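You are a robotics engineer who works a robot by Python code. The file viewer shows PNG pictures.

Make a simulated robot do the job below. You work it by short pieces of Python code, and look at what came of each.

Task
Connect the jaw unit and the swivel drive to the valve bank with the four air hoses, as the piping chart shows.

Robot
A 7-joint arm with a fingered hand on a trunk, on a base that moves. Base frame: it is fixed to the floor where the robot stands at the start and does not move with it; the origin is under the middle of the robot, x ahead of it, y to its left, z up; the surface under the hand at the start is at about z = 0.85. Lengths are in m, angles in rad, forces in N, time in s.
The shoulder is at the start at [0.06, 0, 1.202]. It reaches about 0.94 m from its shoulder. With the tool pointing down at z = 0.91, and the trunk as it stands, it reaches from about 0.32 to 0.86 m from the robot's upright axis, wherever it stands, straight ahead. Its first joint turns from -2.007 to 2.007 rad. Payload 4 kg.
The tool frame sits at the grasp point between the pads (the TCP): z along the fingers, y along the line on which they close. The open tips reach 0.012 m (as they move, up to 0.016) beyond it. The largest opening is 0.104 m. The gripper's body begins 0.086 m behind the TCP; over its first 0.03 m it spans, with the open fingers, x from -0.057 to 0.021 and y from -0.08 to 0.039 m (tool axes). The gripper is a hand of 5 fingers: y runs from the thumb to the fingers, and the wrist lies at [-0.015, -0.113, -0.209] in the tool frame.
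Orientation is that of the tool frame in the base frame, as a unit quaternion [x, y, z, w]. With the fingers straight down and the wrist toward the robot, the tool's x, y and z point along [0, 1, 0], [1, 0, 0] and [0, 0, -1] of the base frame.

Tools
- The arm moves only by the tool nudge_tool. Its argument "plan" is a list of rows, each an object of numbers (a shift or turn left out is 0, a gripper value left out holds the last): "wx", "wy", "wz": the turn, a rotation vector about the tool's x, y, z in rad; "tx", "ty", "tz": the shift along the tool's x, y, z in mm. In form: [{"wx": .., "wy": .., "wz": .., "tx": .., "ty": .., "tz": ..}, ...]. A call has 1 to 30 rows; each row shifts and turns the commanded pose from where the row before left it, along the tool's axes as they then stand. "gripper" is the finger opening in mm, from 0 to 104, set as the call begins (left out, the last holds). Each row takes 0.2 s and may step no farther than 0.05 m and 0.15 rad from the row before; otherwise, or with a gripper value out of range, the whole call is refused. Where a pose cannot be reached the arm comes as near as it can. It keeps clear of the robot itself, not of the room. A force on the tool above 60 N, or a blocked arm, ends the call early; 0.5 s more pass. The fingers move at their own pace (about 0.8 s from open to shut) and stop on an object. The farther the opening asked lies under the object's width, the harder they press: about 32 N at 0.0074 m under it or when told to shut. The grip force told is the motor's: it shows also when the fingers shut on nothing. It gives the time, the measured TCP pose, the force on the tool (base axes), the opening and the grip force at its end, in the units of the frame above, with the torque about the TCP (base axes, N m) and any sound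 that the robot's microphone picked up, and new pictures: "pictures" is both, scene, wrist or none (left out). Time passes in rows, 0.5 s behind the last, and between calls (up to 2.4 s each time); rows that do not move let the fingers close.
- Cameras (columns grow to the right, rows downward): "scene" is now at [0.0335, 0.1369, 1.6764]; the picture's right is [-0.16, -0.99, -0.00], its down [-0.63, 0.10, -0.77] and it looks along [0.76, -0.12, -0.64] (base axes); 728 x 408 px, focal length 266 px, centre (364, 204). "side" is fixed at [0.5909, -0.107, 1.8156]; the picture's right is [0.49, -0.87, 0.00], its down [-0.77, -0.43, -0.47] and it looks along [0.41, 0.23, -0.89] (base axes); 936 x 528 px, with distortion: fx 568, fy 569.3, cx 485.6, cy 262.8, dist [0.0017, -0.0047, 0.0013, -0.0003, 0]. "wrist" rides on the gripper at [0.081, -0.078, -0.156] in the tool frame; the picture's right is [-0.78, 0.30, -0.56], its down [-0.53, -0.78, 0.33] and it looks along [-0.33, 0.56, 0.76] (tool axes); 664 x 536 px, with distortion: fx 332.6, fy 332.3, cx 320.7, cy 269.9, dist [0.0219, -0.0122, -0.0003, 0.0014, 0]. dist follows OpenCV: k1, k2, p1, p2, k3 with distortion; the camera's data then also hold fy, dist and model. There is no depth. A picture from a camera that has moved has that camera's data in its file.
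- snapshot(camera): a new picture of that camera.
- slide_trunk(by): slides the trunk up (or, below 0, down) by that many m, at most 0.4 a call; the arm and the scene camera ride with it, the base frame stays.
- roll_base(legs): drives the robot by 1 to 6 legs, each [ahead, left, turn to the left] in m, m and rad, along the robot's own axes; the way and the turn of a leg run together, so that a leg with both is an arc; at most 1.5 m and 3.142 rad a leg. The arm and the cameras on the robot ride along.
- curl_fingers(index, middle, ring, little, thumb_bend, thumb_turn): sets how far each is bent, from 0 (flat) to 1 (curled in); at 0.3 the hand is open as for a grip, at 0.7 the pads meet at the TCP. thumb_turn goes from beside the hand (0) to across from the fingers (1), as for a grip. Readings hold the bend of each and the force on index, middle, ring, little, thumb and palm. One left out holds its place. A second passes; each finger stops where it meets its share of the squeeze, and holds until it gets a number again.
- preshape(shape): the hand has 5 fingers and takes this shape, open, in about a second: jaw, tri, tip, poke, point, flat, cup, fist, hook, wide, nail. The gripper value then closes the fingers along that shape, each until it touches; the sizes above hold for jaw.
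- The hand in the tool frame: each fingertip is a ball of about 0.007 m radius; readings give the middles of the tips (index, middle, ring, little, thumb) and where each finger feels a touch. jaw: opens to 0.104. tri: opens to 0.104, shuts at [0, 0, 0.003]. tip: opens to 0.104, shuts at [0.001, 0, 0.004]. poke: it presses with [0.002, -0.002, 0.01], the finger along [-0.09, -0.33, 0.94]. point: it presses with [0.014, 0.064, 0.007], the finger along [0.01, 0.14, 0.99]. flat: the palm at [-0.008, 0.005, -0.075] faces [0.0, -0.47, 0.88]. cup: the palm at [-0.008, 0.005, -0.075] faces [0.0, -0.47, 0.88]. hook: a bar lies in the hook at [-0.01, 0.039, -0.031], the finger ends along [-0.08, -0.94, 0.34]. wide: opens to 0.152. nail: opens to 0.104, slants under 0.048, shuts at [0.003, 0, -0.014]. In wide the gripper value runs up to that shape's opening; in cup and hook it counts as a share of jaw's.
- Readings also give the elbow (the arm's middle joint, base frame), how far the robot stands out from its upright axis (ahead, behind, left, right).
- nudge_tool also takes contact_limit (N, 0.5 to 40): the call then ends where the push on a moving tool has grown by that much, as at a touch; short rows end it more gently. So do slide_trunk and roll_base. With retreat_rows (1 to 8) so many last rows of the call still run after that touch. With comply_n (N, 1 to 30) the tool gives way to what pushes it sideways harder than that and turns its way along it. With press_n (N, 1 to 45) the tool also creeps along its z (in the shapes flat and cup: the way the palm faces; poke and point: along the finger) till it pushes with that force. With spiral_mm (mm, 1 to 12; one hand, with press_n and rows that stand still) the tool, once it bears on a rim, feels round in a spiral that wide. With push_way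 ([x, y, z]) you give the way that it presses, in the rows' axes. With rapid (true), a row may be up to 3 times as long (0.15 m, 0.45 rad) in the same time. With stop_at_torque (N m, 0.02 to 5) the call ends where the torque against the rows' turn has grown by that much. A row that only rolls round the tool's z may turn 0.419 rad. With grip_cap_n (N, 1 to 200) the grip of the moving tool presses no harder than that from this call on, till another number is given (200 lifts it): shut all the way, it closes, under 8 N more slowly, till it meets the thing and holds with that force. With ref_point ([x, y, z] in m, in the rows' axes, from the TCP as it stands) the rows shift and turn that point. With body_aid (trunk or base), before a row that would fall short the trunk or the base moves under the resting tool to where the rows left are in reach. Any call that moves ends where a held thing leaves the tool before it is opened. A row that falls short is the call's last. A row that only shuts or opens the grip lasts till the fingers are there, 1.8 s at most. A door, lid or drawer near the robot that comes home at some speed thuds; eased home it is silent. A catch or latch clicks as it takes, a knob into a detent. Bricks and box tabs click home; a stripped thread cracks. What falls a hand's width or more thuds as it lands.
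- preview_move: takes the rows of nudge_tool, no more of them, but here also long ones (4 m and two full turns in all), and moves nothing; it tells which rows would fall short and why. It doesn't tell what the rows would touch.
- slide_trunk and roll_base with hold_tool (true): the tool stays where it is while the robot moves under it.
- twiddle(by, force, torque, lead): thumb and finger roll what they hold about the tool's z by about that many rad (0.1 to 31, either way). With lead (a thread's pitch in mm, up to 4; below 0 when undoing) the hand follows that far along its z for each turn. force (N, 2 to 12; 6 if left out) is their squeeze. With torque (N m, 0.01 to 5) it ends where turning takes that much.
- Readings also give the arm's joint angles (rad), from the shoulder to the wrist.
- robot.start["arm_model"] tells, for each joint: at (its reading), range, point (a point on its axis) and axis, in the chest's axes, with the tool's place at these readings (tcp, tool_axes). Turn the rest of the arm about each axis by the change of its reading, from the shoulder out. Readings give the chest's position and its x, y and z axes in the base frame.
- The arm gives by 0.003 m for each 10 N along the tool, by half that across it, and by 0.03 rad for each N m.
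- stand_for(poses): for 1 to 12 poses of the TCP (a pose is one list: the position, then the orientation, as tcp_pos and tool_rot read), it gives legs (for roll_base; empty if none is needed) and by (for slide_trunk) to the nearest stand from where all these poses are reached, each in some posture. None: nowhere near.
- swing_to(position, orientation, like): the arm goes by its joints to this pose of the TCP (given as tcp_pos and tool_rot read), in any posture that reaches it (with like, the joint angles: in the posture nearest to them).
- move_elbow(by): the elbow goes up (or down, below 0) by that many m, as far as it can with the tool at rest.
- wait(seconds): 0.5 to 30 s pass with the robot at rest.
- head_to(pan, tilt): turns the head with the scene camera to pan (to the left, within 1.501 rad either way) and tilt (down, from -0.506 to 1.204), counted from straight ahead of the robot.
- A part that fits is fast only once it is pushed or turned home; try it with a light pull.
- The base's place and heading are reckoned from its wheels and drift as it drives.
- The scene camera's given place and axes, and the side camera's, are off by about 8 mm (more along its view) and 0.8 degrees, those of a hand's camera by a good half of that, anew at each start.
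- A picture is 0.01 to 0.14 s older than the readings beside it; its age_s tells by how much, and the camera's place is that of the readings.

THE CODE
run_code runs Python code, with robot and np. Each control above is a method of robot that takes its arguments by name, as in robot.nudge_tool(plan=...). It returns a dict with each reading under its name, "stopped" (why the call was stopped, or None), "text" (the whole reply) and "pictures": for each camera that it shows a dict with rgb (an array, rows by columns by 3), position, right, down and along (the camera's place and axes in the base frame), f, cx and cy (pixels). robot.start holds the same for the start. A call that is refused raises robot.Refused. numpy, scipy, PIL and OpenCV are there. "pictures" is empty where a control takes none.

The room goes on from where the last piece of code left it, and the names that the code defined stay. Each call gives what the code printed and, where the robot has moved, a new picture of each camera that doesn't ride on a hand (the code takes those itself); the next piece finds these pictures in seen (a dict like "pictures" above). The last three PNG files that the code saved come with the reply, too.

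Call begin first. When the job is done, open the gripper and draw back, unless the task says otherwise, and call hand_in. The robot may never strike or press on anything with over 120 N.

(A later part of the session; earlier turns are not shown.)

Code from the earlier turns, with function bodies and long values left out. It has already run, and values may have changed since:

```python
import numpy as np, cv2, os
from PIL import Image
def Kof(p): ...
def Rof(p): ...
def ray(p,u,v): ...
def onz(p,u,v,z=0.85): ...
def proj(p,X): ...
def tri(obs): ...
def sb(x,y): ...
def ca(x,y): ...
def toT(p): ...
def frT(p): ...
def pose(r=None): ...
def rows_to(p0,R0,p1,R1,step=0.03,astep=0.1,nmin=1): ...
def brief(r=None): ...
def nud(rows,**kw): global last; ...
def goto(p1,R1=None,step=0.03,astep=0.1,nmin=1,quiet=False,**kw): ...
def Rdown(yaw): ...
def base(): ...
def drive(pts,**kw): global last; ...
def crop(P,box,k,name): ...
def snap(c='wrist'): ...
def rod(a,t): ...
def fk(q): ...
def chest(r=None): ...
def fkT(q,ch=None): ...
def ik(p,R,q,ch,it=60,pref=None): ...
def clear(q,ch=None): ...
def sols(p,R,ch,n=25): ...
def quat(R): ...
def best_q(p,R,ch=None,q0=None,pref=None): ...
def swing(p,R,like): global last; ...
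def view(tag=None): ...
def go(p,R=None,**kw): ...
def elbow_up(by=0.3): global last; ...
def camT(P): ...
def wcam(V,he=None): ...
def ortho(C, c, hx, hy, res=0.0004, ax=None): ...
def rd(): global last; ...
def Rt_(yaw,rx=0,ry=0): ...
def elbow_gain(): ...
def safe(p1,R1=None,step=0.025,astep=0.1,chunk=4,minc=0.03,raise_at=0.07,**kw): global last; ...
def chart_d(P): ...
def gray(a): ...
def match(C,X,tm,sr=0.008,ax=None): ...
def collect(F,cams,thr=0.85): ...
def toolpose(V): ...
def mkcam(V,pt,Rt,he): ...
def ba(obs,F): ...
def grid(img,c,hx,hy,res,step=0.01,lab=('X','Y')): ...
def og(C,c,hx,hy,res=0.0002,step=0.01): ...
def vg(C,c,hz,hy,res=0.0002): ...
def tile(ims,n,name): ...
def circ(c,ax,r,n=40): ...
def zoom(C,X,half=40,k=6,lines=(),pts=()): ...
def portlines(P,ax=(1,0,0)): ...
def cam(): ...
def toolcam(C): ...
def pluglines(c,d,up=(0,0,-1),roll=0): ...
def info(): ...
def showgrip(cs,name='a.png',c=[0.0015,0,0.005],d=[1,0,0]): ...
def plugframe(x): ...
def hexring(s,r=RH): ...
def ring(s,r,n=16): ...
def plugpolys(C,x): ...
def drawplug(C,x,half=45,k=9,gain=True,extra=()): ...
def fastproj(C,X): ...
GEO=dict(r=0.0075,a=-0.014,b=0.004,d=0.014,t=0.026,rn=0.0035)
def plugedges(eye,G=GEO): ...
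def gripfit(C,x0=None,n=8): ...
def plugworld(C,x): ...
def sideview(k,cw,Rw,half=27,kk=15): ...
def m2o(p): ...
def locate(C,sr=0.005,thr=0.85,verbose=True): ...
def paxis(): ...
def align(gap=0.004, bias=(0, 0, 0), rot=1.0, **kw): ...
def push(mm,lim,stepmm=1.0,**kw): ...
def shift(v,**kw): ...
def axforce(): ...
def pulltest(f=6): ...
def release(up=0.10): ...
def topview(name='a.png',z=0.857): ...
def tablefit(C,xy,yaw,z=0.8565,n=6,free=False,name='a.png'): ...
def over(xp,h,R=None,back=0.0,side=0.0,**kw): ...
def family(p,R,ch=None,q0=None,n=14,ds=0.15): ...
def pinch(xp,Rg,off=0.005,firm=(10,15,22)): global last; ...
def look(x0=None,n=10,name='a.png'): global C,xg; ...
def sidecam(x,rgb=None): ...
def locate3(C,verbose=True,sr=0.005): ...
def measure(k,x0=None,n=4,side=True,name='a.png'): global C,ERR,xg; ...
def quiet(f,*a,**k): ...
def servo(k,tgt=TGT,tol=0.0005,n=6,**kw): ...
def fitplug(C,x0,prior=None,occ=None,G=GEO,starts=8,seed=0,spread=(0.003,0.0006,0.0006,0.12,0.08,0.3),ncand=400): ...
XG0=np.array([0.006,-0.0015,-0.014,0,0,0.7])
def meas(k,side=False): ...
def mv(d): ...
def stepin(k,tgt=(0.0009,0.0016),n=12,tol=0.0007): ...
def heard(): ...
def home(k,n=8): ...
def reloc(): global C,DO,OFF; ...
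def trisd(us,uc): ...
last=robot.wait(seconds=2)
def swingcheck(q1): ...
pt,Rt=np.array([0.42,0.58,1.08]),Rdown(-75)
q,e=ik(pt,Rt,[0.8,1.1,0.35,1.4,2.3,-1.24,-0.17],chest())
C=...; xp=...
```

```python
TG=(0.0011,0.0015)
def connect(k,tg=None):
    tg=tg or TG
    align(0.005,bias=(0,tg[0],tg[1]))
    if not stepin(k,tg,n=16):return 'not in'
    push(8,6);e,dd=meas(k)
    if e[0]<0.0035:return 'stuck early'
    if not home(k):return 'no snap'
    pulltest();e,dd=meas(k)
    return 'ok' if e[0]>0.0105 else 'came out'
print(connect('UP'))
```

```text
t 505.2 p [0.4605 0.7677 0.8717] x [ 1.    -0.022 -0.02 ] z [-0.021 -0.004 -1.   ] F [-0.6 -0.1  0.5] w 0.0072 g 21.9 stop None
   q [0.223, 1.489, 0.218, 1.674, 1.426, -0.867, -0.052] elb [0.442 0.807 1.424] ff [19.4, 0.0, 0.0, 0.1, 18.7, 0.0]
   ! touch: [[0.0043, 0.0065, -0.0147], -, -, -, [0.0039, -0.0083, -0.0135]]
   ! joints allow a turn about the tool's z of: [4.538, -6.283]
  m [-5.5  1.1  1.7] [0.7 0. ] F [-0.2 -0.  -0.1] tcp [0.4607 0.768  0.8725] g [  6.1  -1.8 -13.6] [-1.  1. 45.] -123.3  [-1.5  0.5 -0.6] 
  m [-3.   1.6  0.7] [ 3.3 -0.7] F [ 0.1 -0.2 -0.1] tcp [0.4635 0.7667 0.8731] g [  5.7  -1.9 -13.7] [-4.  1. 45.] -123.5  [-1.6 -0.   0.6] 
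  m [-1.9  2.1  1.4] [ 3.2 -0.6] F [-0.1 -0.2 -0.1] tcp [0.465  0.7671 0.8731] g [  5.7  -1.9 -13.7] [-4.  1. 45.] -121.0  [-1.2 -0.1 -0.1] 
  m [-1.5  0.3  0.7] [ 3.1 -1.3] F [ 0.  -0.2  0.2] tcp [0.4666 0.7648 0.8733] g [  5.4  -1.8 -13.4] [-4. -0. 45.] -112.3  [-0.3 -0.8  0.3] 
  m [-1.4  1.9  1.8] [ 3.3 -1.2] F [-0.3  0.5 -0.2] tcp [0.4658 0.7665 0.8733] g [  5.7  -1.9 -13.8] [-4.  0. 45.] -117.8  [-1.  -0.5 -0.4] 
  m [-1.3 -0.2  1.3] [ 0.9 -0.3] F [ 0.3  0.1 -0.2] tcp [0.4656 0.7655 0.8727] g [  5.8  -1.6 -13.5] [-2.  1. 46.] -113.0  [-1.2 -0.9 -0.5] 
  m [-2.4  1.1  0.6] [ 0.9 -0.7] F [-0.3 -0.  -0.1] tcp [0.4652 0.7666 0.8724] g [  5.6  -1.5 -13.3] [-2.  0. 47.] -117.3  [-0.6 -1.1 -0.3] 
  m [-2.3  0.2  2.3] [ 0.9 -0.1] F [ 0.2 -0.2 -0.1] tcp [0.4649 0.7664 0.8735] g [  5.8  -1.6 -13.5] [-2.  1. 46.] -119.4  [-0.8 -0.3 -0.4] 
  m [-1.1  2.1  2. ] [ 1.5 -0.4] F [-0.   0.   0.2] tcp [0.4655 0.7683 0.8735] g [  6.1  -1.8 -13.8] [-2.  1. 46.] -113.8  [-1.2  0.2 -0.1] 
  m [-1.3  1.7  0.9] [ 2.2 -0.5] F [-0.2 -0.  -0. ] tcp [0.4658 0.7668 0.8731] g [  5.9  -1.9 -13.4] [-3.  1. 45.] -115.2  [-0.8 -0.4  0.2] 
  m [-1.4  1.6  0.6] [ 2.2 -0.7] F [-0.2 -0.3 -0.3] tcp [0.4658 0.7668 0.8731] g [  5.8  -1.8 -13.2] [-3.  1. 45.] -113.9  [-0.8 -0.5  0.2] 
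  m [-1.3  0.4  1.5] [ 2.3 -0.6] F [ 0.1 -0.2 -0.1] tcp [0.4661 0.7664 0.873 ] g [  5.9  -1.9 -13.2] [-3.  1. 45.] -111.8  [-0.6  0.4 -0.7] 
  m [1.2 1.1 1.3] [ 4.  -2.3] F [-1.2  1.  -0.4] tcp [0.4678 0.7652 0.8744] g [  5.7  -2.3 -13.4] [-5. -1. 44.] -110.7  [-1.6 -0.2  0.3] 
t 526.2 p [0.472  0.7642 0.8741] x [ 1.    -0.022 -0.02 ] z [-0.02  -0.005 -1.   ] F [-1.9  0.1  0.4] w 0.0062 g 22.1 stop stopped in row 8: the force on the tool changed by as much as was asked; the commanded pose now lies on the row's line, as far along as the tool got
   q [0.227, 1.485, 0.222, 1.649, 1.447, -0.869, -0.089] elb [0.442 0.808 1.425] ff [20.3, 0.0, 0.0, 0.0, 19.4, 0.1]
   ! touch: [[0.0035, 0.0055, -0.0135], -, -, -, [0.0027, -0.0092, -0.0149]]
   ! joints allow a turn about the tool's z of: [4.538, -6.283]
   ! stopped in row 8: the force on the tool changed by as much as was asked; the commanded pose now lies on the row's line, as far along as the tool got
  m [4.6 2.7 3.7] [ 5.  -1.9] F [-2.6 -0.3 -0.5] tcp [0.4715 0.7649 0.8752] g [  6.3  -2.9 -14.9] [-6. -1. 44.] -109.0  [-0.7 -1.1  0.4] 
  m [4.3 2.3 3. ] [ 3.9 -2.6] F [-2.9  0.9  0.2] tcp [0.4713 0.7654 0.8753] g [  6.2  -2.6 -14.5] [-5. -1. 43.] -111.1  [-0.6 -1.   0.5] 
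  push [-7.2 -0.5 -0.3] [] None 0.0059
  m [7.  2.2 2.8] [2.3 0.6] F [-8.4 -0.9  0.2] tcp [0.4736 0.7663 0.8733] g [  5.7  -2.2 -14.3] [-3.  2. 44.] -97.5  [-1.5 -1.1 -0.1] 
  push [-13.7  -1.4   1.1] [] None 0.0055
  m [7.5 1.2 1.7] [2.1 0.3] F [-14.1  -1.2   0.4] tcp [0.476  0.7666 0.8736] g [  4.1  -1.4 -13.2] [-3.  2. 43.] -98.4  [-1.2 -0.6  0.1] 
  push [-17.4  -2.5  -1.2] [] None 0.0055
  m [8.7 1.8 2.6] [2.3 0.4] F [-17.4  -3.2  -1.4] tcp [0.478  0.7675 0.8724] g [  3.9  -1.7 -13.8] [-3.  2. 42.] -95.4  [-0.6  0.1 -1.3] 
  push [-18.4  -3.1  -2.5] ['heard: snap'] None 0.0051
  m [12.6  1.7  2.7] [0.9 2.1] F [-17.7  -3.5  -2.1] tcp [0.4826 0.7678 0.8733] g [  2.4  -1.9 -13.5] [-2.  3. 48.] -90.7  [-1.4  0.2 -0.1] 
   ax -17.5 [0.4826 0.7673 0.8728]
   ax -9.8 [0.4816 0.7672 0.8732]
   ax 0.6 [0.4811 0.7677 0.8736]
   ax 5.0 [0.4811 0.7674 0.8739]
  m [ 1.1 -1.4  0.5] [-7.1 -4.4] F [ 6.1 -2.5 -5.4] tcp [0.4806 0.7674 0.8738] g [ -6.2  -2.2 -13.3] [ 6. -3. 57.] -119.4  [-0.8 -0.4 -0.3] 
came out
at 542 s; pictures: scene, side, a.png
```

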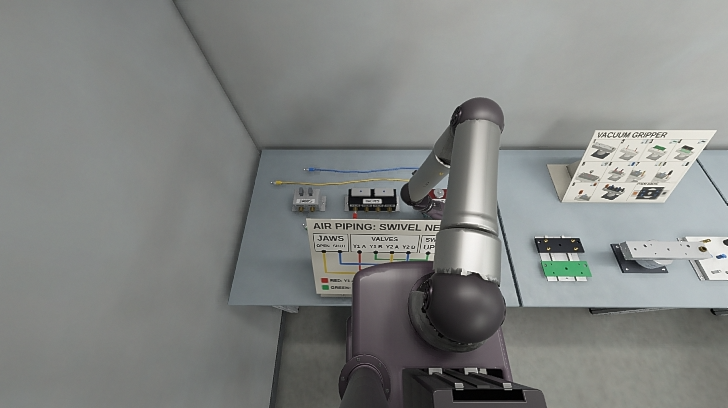

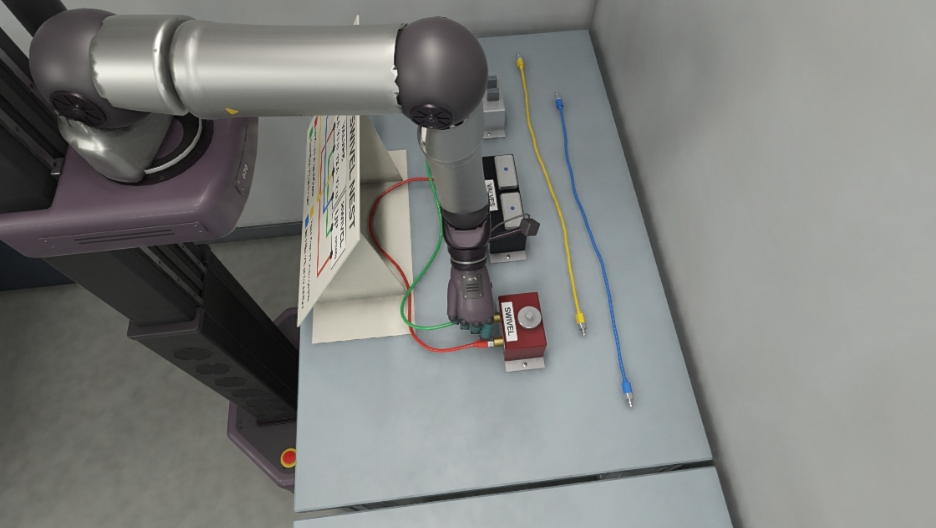

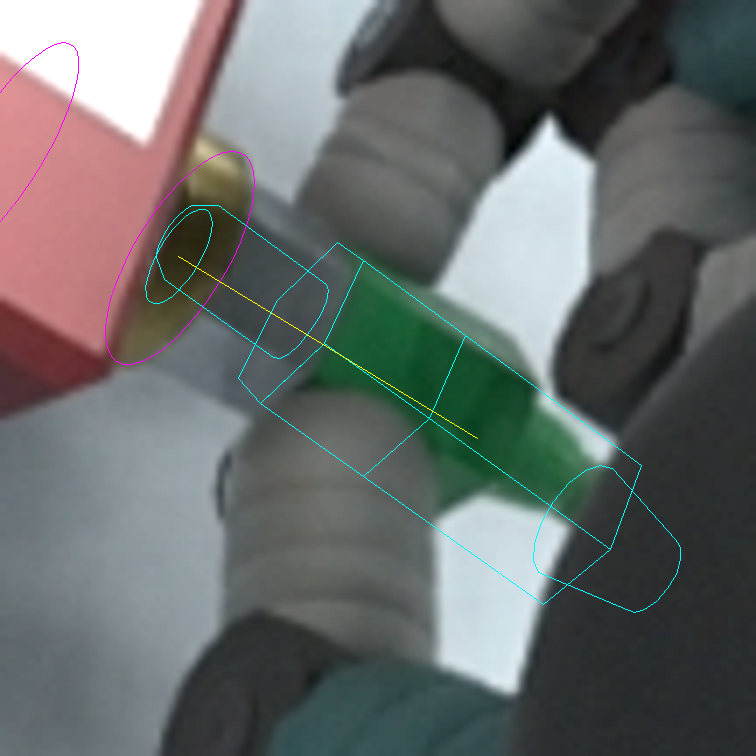

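```python
def gripfit(C,x0=None,n=8):
    T=toolcam(C);ft=np.array(last['fingertips']);mid=(ft[0]+ft[4])/2+[0,0.0,0.0003]
    th=proj(T,ft[4])[0];kn=proj(T,ft[4]+[0,-0.02,-0.012])[0]
    def occ(uv):
        d=kn-th;t=np.clip((uv-th)@d/(d@d),0,1);return (np.linalg.norm(uv-th-t[:,None]*d,axis=1)<17.5)|(uv[:,0]+0.45*(uv[:,1]-345)>361)
    def prior(x):
        c,R=plugframe(x);e=(mid-c)@R;return 0.5*((e[1]**2+e[2]**2)/0.0008**2+(max(0,abs(e[0]+0.002)-0.003)/0.0006)**2)
    if x0 is None:x0=XG0
    out=fitplug(T,x0,prior,occ,starts=n)
    for f,x in out[:3]:
        c,R=plugframe(x);print('  fit %.1f'%f,(c*1000).round(1),np.degrees(x[3:]).round(1),'tip',((c+R[:,0]*GEO['t'])*1000).round(1))
    return out[0][1]
xg=XG0.copy();meas('UP')
release(0.13)
safe([0.54,0.85,1.02],Rdown(30))
drive([(0.045,1.13)],contact_limit=10)
reloc();Image.fromarray(C['rgb']).save('b.png');topview()
```

```text
m [11.9 -0.8  2.6] [-4.   1.2] F [ 5.5 -2.7 -5.3] tcp [0.4806 0.7674 0.8738] g [  4.4  -1.5 -13.1] [ 3.  2. 54.] -90.0  [-0.8 -0.4 -0.3] 
t 546.3 p [0.4817 0.7709 0.8743] x [ 1.    -0.021 -0.019] z [-0.019 -0.007 -1.   ] F [-0.3  4.3  3.4] w 0.0229 g 0.1 stop None
   q [0.218, 1.491, 0.234, 1.618, 1.475, -0.88, -0.124] elb [0.443 0.808 1.423] ff [5.7, 0.0, 0.0, 0.1, 0.1, 0.0]
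   ! mean force: [2.24, 1.34, 0.72]
   ! touch: [[0.0003, 0.0419, -0.0196], -, -, -, -]
   ! joints allow a turn about the tool's z of: [4.538, -6.283]
t 550.4 p [0.4811 0.771  1.0022] x [ 1.    -0.022 -0.021] z [-0.021 -0.006 -1.   ] F [-0.3  0.6 -0.4] w 0.0229 g 0.1 stop None
   q [0.274, 1.131, 0.309, 1.881, 1.611, -0.925, -0.251] elb [0.406 0.796 1.543] ff [0.0, 0.0, 0.0, 0.0, 0.0, 0.0]
   ! joints allow a turn about the tool's z of: [4.538, -2.094]
   clear [(0.089, 0.221), (0.097, 0.218)]
t 552.6 p [0.5393 0.852  1.0186] x [ 0.863  0.505 -0.   ] z [-0.001  0.001 -1.   ] F [-0.7 -0.3  0.2] w 0.0229 g 0.1 stop None
   q [0.134, 1.08, 0.326, 1.908, 1.325, -0.85, -0.393] elb [0.408 0.84  1.559] ff [0.0, 0.0, 0.0, 0.0, 0.1, 0.0]
   ! joints allow a turn about the tool's z of: [5.061, -4.712]
   clear [(0.096, 0.218), (0.096, 0.224)]
base [ 0.0468  1.1331 -0.0045]
t 558.0 p [0.5439 1.0968 1.0191] x [0.865 0.501 0.   ] z [ 0.  0. -1.] F [-0.2 -0.5 -0.2] w 0.0229 g 0.0 stop None
   q [0.136, 1.079, 0.326, 1.911, 1.325, -0.848, -0.391] elb [0.412 1.084 1.561] ff [0.1, 0.0, 0.1, 0.0, 0.0, 0.1]
  locate {'vL': ([-1.3, -4.2], 0.96), 'd1': ([-1.0, -4.0], 0.91)}
DO [-0.0001 -0.0058  0.    ]
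at 559 s; pictures: scene, side, b.png, a.png
```

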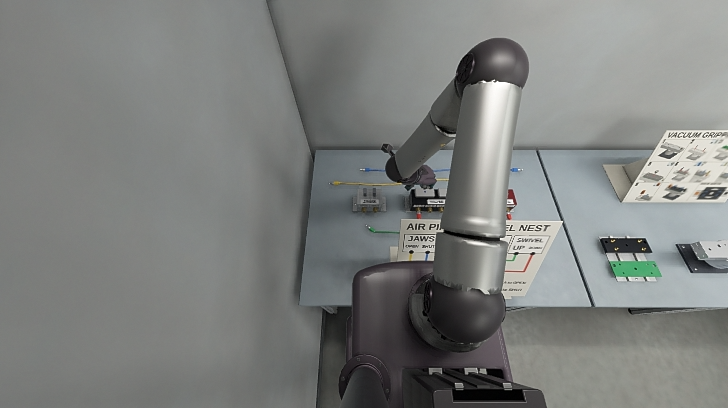

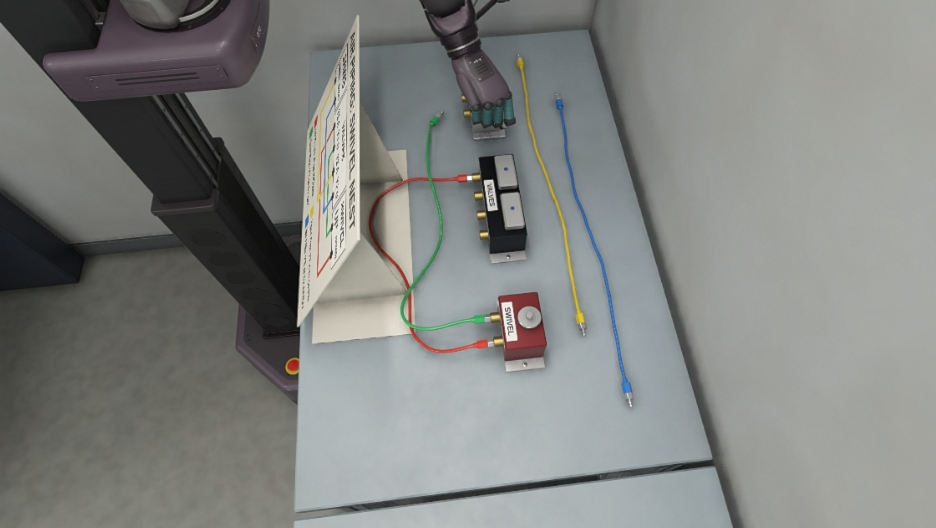

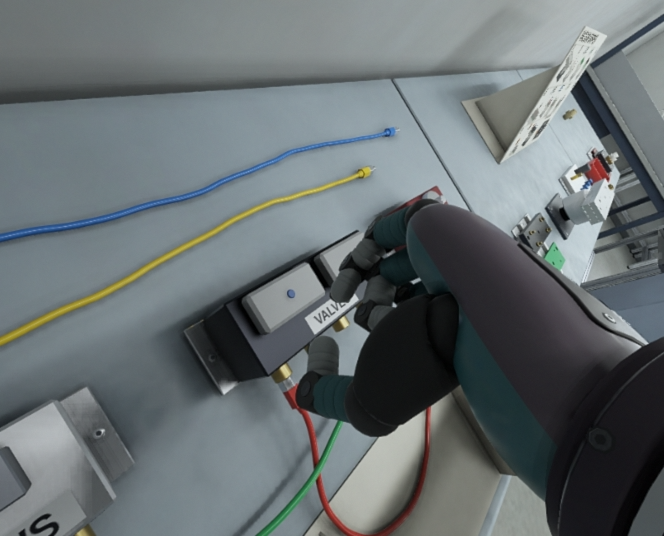

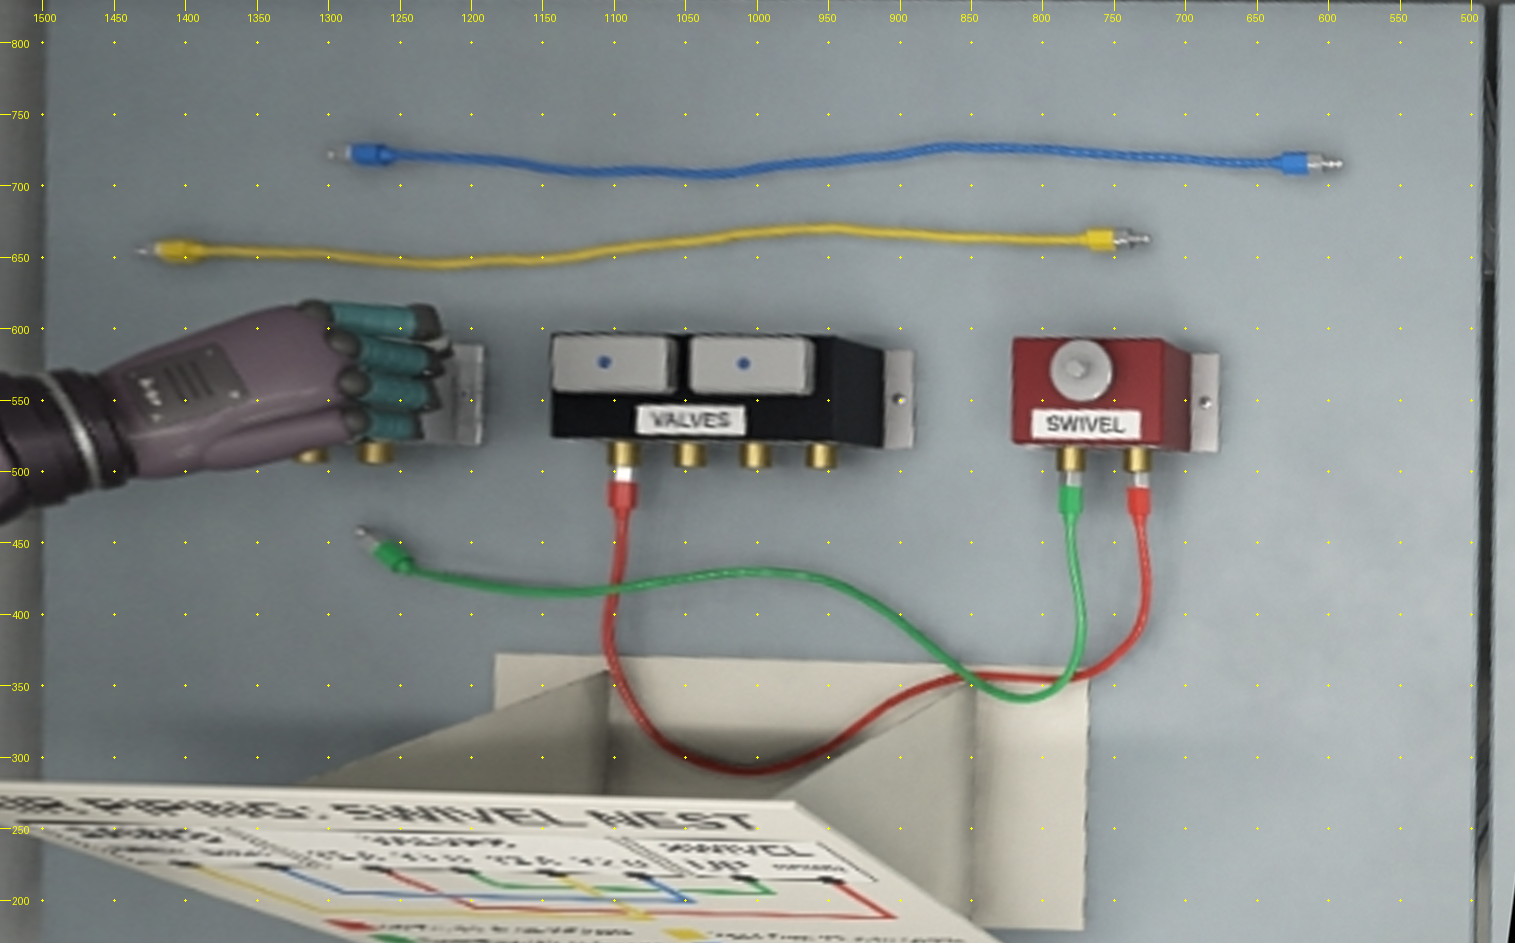

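```python
nud([{}]*2,gripper=26)
safe([0.47,1.26,0.99],Rdown(50))
safe([0.445,1.25,0.91],Rdown(52),chunk=2)
C=cam();xp=tablefit(C,(0.446,1.252),52,free=True,n=10);tile([og(C,[0.446,1.25,0.8565],0.05,0.08,0.0002)],1,'b.png')
```

```text
t 561.8 p [0.472  1.2616 0.9917] x [0.643 0.766 0.004] z [-0.001  0.006 -1.   ] F [-0.1 -0.2  0.1] w 0.0245 g 0.0 stop None
   q [-0.204, 1.197, 0.436, 1.99, 1.208, -1.016, -0.211] elb [0.425 1.192 1.525] ff [0.1, 0.0, 0.0, 0.0, 0.0, 0.0]
   ! joints allow a turn about the tool's z of: [4.887, -1.92]
   clear [(0.07, 0.232), (0.094, 0.148)]
t 563.7 p [0.4449 1.2499 0.9124] x [0.617 0.787 0.002] z [ 0.003  0.    -1.   ] F [ 0.1 -0.7  0.2] w 0.0245 g 0.0 stop None
   q [-0.253, 1.429, 0.354, 1.911, 1.023, -1.042, -0.042] elb [0.442 1.215 1.443] ff [0.1, 0.0, 0.0, 0.1, 0.1, 0.1]
   ! joints allow a turn about the tool's z of: [4.887, -6.283]
   clear [(0.076, 0.153), (0.063, 0.159)]
  tablefit [-130, -130, -130, -130, -130, -130, -129, -85, -85, -85, -85] [0.4444 1.2563 0.8531] [50.2 -2.8 66.3]
at 564 s; pictures: scene, side, a.png, b.png
```

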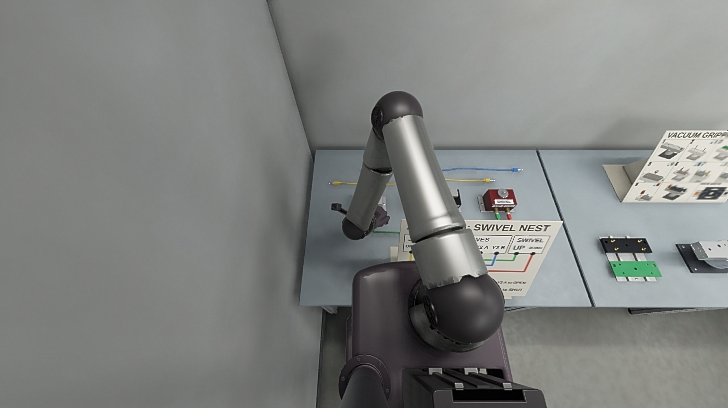

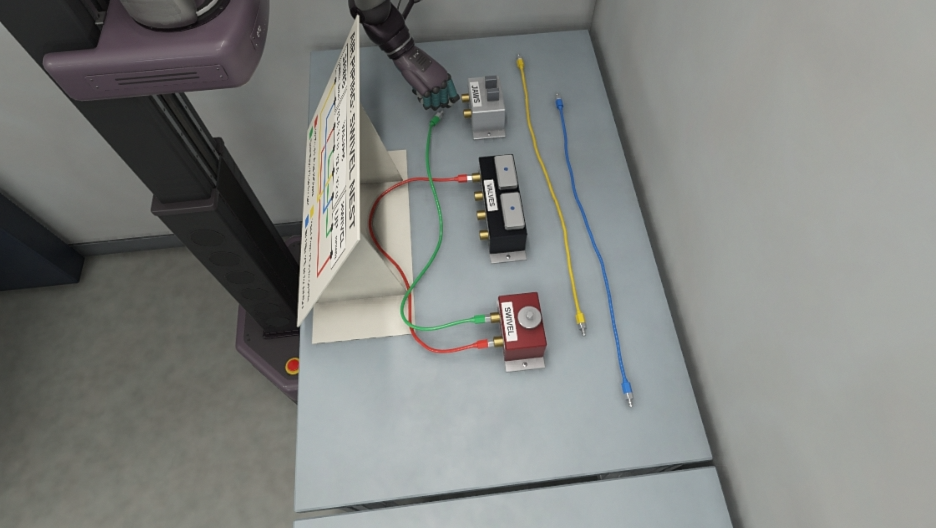

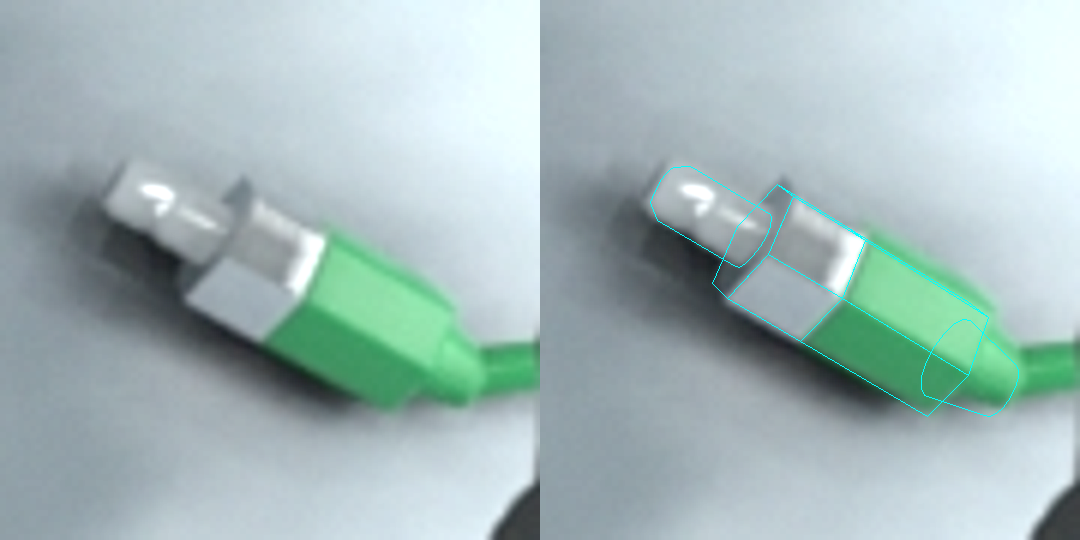

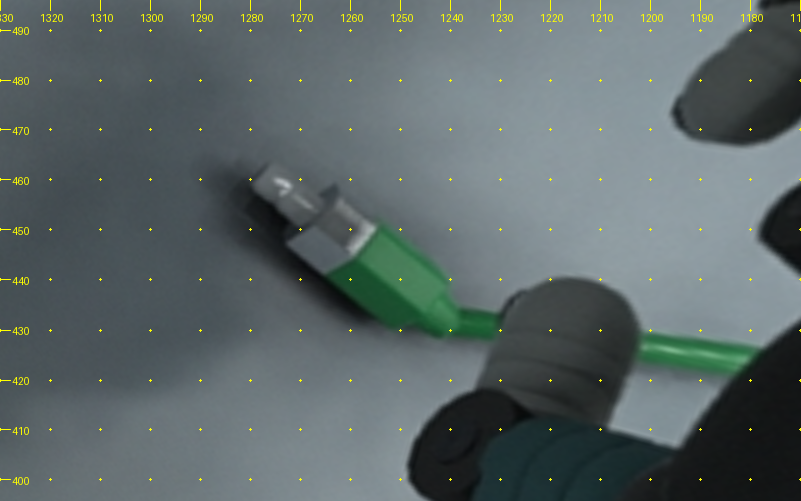

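```python
xp=tablefit(C,xp[:2],50)
Rg=Rdown(np.degrees(xp[3]))
goto(xp[:3]-Rg@[0.005,0,-0.0135]+[0,0,0.02],Rg,step=0.015);print(clear(last['joint angles']))
nud([{}]*3,gripper=28);nud([{}]*2,gripper=25)
C=cam();xp=tablefit(C,xp[:2],50,name='b.png')
ok=pinch(xp,Rdown(np.degrees(xp[3])));print(ok);look(XG0)
```

```text
tablefit [-130, -130, -130, -130, -130, -130, -116] [0.4443 1.2572 0.8566] [50.8 -0.1 -0.9]
t 565.5 p [0.4402 1.2533 0.8626] x [ 0.627  0.779 -0.004] z [-0.002 -0.003 -1.   ] F [-0.2  0.1  0.3] w 0.0245 g 0.1 stop None
   q [-0.284, 1.571, 0.333, 1.784, 1.002, -1.04, -0.014] elb [0.443 1.224 1.397] ff [0.0, 0.1, 0.0, 0.1, 0.0, 0.0]
   ! joints allow a turn about the tool's z of: [4.887, -6.283]
(0.064, 0.155)
  tablefit [-152, -152, -133, -133, -133, -133, -133] [0.4439 1.2572 0.8566] [51.6 -1.5  0.9]
t 570.2 p [0.4422 1.252  0.8431] x [ 0.624  0.781 -0.004] z [-0.001 -0.004 -1.   ] F [-0.7  0.1  1.8] w 0.0262 g 0.1 stop None
   q [-0.29, 1.62, 0.316, 1.733, 0.979, -1.028, -0.01] elb [0.443 1.226 1.377] ff [3.0, 0.0, 0.1, 0.0, 0.0, 0.1]
   ! mean force: [0.25, -0.26, 1.86]
   ! touch: [[0.0061, 0.0161, -0.0072], -, -, -, -]
   ! joints allow a turn about the tool's z of: [4.887, -6.283]
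   tips [[0.0025, 0.0204, -0.0142], [-0.009, -0.0043, -0.0467], [0.0015, -0.0213, -0.0145]] touch [[0.0061, 0.0161, -0.0072], None, None, None, None]
t 572.3 p [0.4423 1.2524 0.8434] x [ 0.624  0.781 -0.004] z [-0.002 -0.003 -1.   ] F [-0.2  1.   2.5] w 0.0115 g 5.0 stop None
   q [-0.29, 1.621, 0.316, 1.733, 0.979, -1.026, -0.01] elb [0.443 1.226 1.377] ff [5.7, 0.0, 0.0, 0.0, 5.4, 0.0]
   ! mean force: [0.0, -0.11, 2.61]
   ! touch: [[0.0041, 0.0086, -0.0143], -, -, -, [0.0023, -0.0087, -0.015]]
   ! joints allow a turn about the tool's z of: [4.887, -6.283]
   tips [[0.0038, 0.0115, -0.0133], [-0.0091, -0.003, -0.0555], [0.0034, -0.0137, -0.0151]] touch [[0.0041, 0.0086, -0.0143], None, None, None, [0.0023, -0.0087, -0.015]]
t 576.8 p [0.4414 1.2532 0.8564] x [ 0.624  0.781 -0.004] z [-0.002 -0.003 -1.   ] F [ 0.1 -0.1 -0.3] w 0.0072 g 22.3 stop None
   q [-0.288, 1.583, 0.325, 1.77, 0.993, -1.033, -0.014] elb [0.444 1.228 1.39 ] ff [19.6, 0.1, 0.0, 0.0, 19.6, 0.0]
   ! mean force: [0.22, -0.19, -0.22]
   ! touch: [[0.0041, 0.0063, -0.0146], -, -, -, [0.0012, -0.0082, -0.0141]]
   ! joints allow a turn about the tool's z of: [4.887, -6.283]
   tips [[0.003, 0.0103, -0.0139], [-0.0095, -0.0035, -0.0584], [0.0015, -0.0126, -0.0151]] touch [[0.0041, 0.0063, -0.0146], None, None, None, [0.0012, -0.0082, -0.0141]]
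True
  fit -140.0 [  6.4  -2.  -14. ] [-5.   2.3 48.8] tip [ 32.3  -4.3 -15. ]
  fit -139.7 [  6.3  -2.  -13.8] [-5.   2.3 48.9] tip [ 32.2  -4.2 -14.8]
  fit -139.7 [  6.3  -2.  -13.8] [-4.9  2.2 48.8] tip [ 32.2  -4.2 -14.8]
at 577 s; pictures: scene, side, b.png, a.png
```

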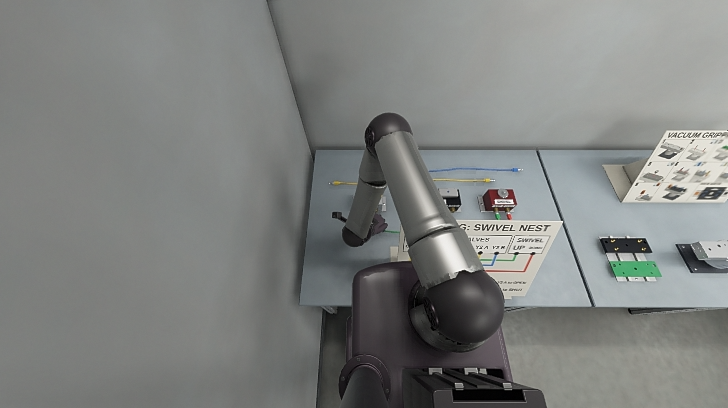

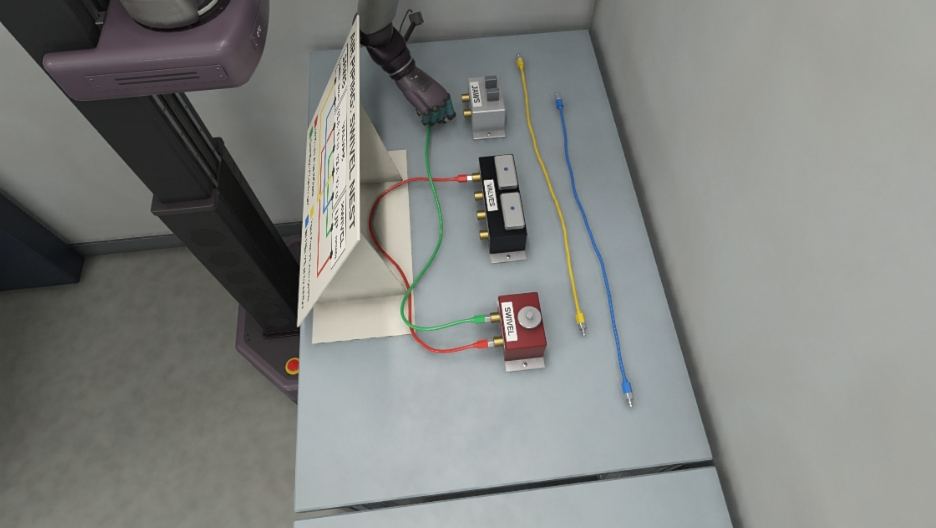

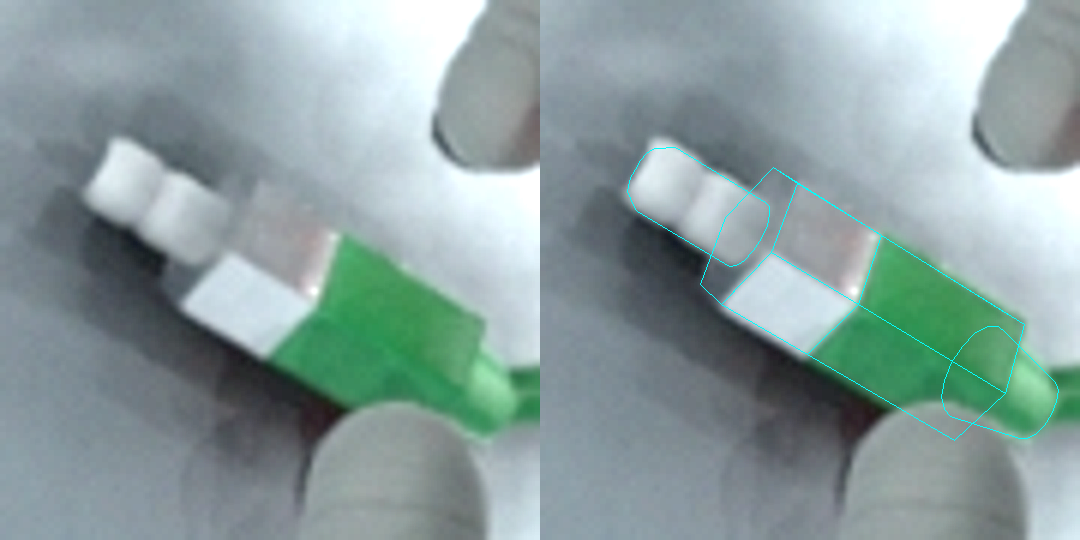

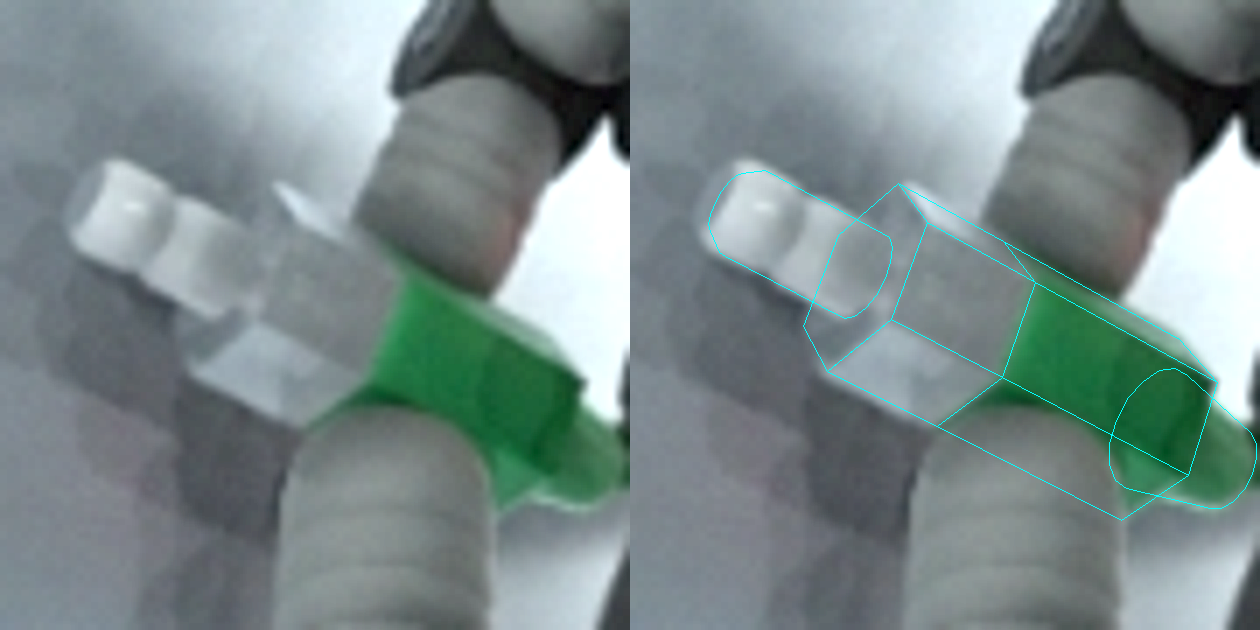

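```python
safe([0.445,1.25,0.93],Rdown(35),step=0.015,astep=0.08)
safe([0.465,1.16,0.99],Rt_(15,5),step=0.015,astep=0.08,chunk=5)
safe([0.47,1.05,0.99],Rt_(0,12),step=0.015,astep=0.08,chunk=5)
safe([0.452,1.025,0.93],Rt_(-3,18),step=0.015,astep=0.08,chunk=5)
topview('b.png');C=cam();Image.fromarray(C['rgb']).save('a.png')
```

```text
t 579.6 p [0.4456 1.25   0.9296] x [0.82  0.572 0.004] z [ 0.004  0.001 -1.   ] F [-0.1 -0.  -0.4] w 0.0071 g 22.2 stop None
   q [-0.225, 1.4, 0.44, 1.864, 1.299, -1.091, -0.028] elb [0.444 1.203 1.455] ff [19.4, 0.0, 0.0, 0.0, 19.3, 0.1]
   ! touch: [[0.0046, 0.0056, -0.0142], -, -, -, [0.0024, -0.0084, -0.0135]]
   ! joints allow a turn about the tool's z of: [4.538, -6.283]
   clear [(0.071, 0.159), (0.086, 0.16)]
t 582.2 p [0.4692 1.1592 0.9901] x [0.966 0.26  0.001] z [-0.022  0.084 -0.996] F [-0.2  0.8 -0.4] w 0.0068 g 22.4 stop None
   q [0.073, 1.178, 0.452, 1.963, 1.492, -0.965, -0.122] elb [0.427 1.1   1.53 ] ff [19.1, 0.0, 0.1, 0.0, 19.2, 0.0]
   ! touch: [[0.0024, 0.0057, -0.0139], -, -, -, [0.0044, -0.0094, -0.0145]]
   ! joints allow a turn about the tool's z of: [4.538, -6.283]
   clear [(0.071, 0.219), (0.071, 0.259)]
t 584.8 p [0.47   1.0506 0.9899] x [1.    0.001 0.002] z [ 0.002  0.206 -0.978] F [ 0.3  0.2 -0.1] w 0.0069 g 22.2 stop None
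   q [0.375, 1.121, 0.374, 1.965, 1.524, -0.759, -0.216] elb [0.402 1.011 1.548] ff [20.2, 0.1, 0.0, 0.0, 20.2, 0.0]
   ! touch: [[0.0033, 0.0059, -0.0139], -, -, -, [0.003, -0.0085, -0.0136]]
   ! joints allow a turn about the tool's z of: [4.712, -1.92]
   clear [(0.069, 0.246), (0.079, 0.237)]
t 586.5 p [0.4514 1.0235 0.9294] x [ 0.999 -0.046 -0.005] z [ 0.009  0.305 -0.952] F [ 0.2 -0.1  0. ] w 0.0068 g 21.7 stop None
   q [0.468, 1.265, 0.298, 1.895, 1.379, -0.611, -0.157] elb [0.405 0.975 1.505] ff [19.7, 0.0, 0.1, 0.0, 19.4, 0.0]
   ! touch: [[0.0034, 0.0067, -0.0146], -, -, -, [0.0017, -0.0089, -0.0136]]
   ! joints allow a turn about the tool's z of: [4.887, -6.283]
   clear [(0.061, 0.252)]
at 587 s; pictures: scene, side, b.png, a.png
```

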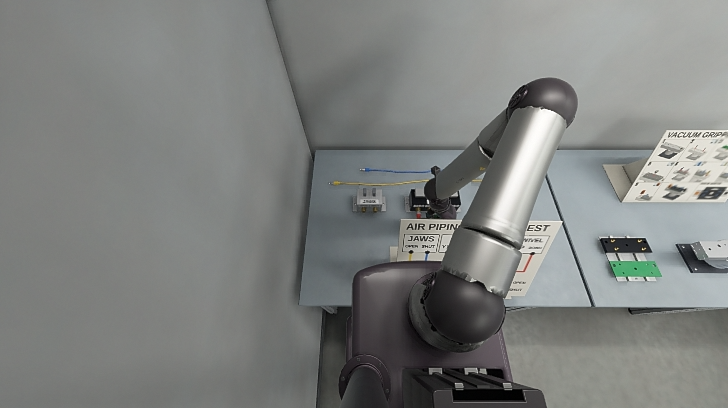

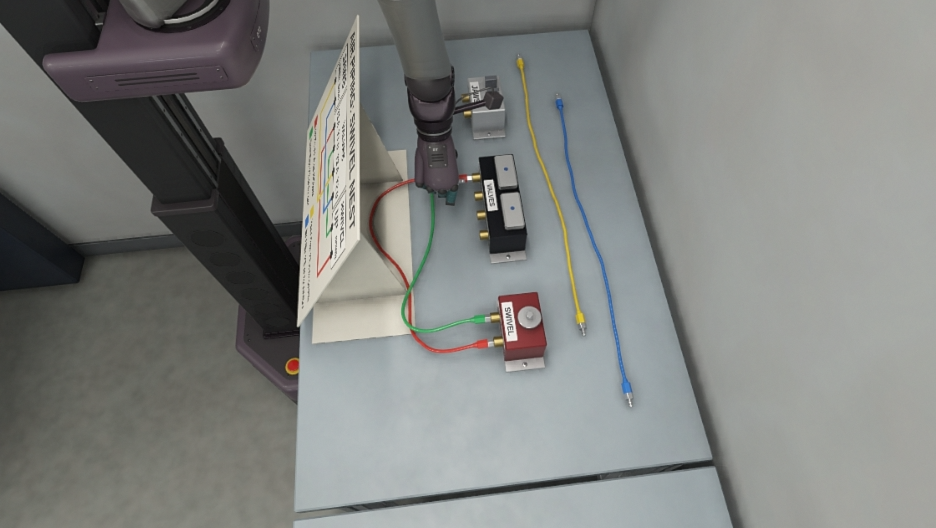

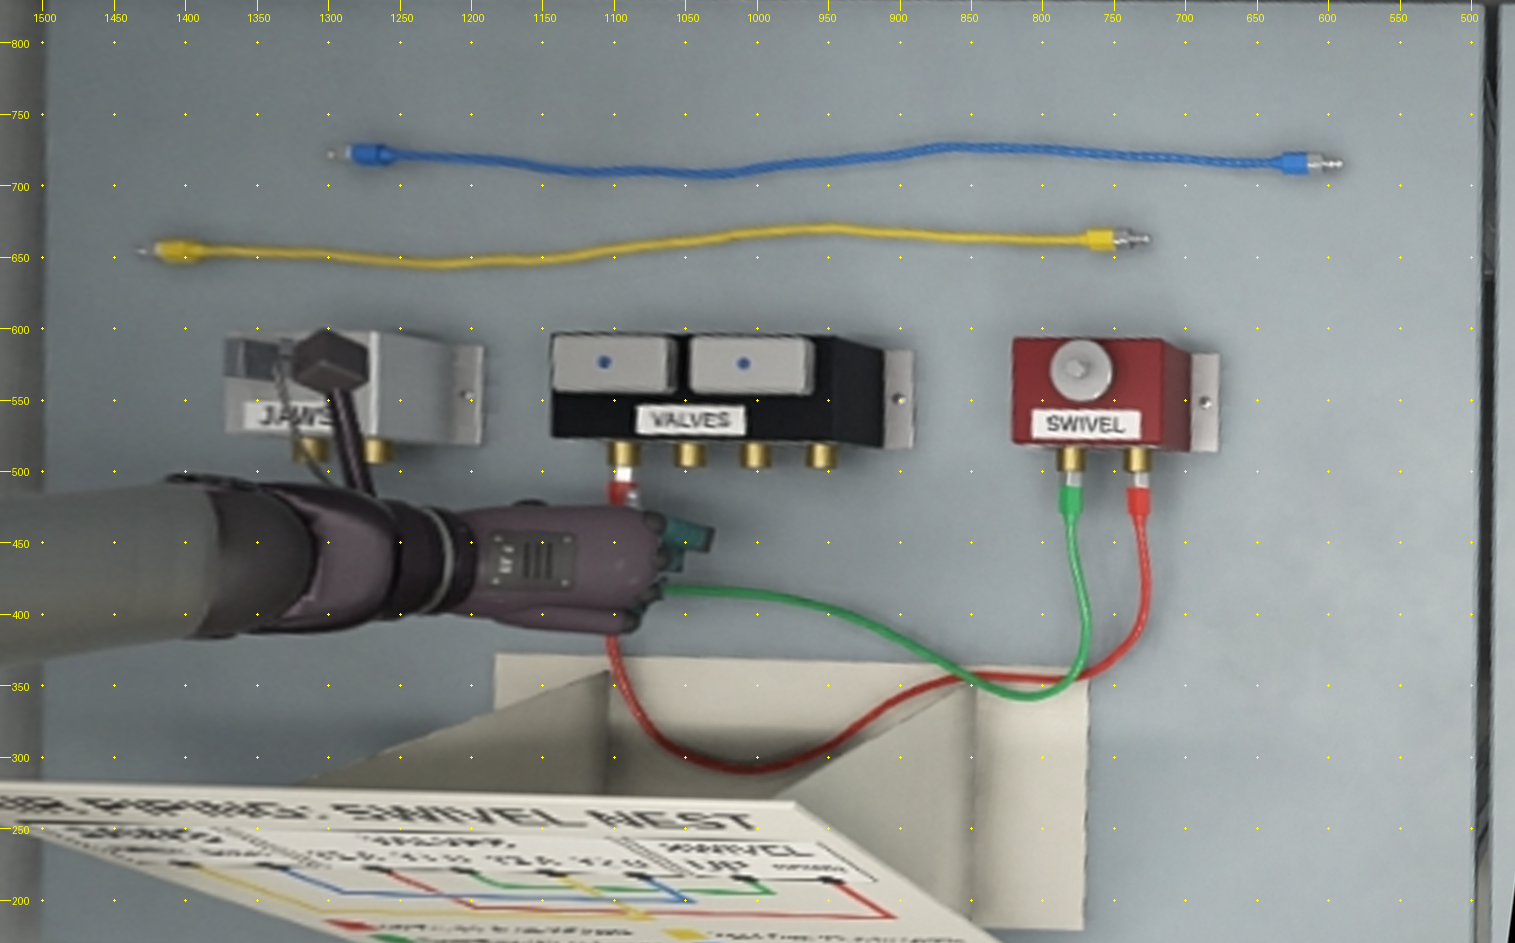

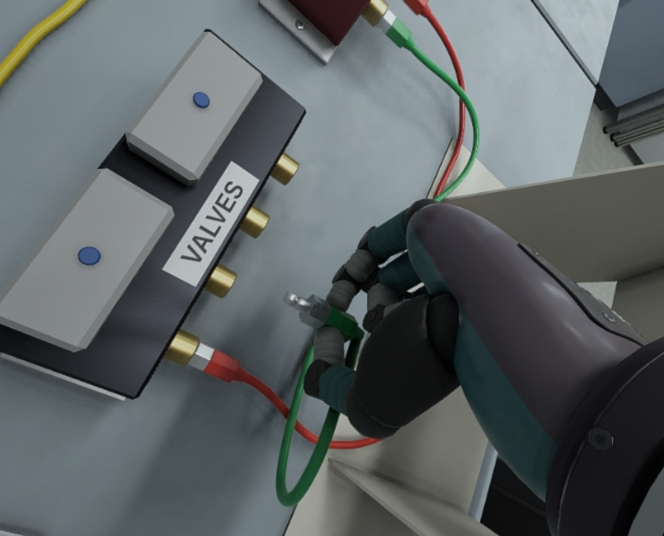

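```python
safe([0.48,1.01,1.05],Rt_(5,10),step=0.015,chunk=6)
safe([0.52,0.97,1.2],Rt_(10,0),step=0.015,chunk=6)
C=cam();Image.fromarray(C['rgb']).save('a.png')
```

```text
t 590.1 p [0.4803 1.0079 1.0491] x [0.997 0.083 0.005] z [-0.009  0.171 -0.985] F [-0.9 -0.2 -0.4] w 0.0068 g 21.4 stop None
   q [0.442, 0.955, 0.349, 2.011, 1.574, -0.724, -0.429] elb [0.361 1.006 1.606] ff [19.8, 0.1, 0.1, 0.1, 19.3, 0.0]
   ! touch: [[0.0029, 0.0062, -0.0133], -, -, -, [0.0017, -0.0096, -0.014]]
   ! joints allow a turn about the tool's z of: [4.887, -4.887]
   clear [(0.075, 0.241), (0.093, 0.231)]
t 593.9 p [0.5218 0.9727 1.201 ] x [0.986 0.168 0.001] z [ 0.001  0.003 -1.   ] F [ 0.4  0.3 -0.4] w 0.0068 g 21.9 stop None
   q [0.49, 0.604, 0.45, 1.984, 1.85, -0.901, -0.869] elb [0.281 1.036 1.691] ff [19.7, 0.1, 0.0, 0.0, 19.4, 0.0]
   ! touch: [[0.0024, 0.0057, -0.0143], -, -, -, [0.0022, -0.0086, -0.0144]]
   ! joints allow a turn about the tool's z of: [4.887, -4.887]
   clear [(0.122, 0.218), (0.165, 0.2)]
at 594 s; pictures: scene, side, a.png
```

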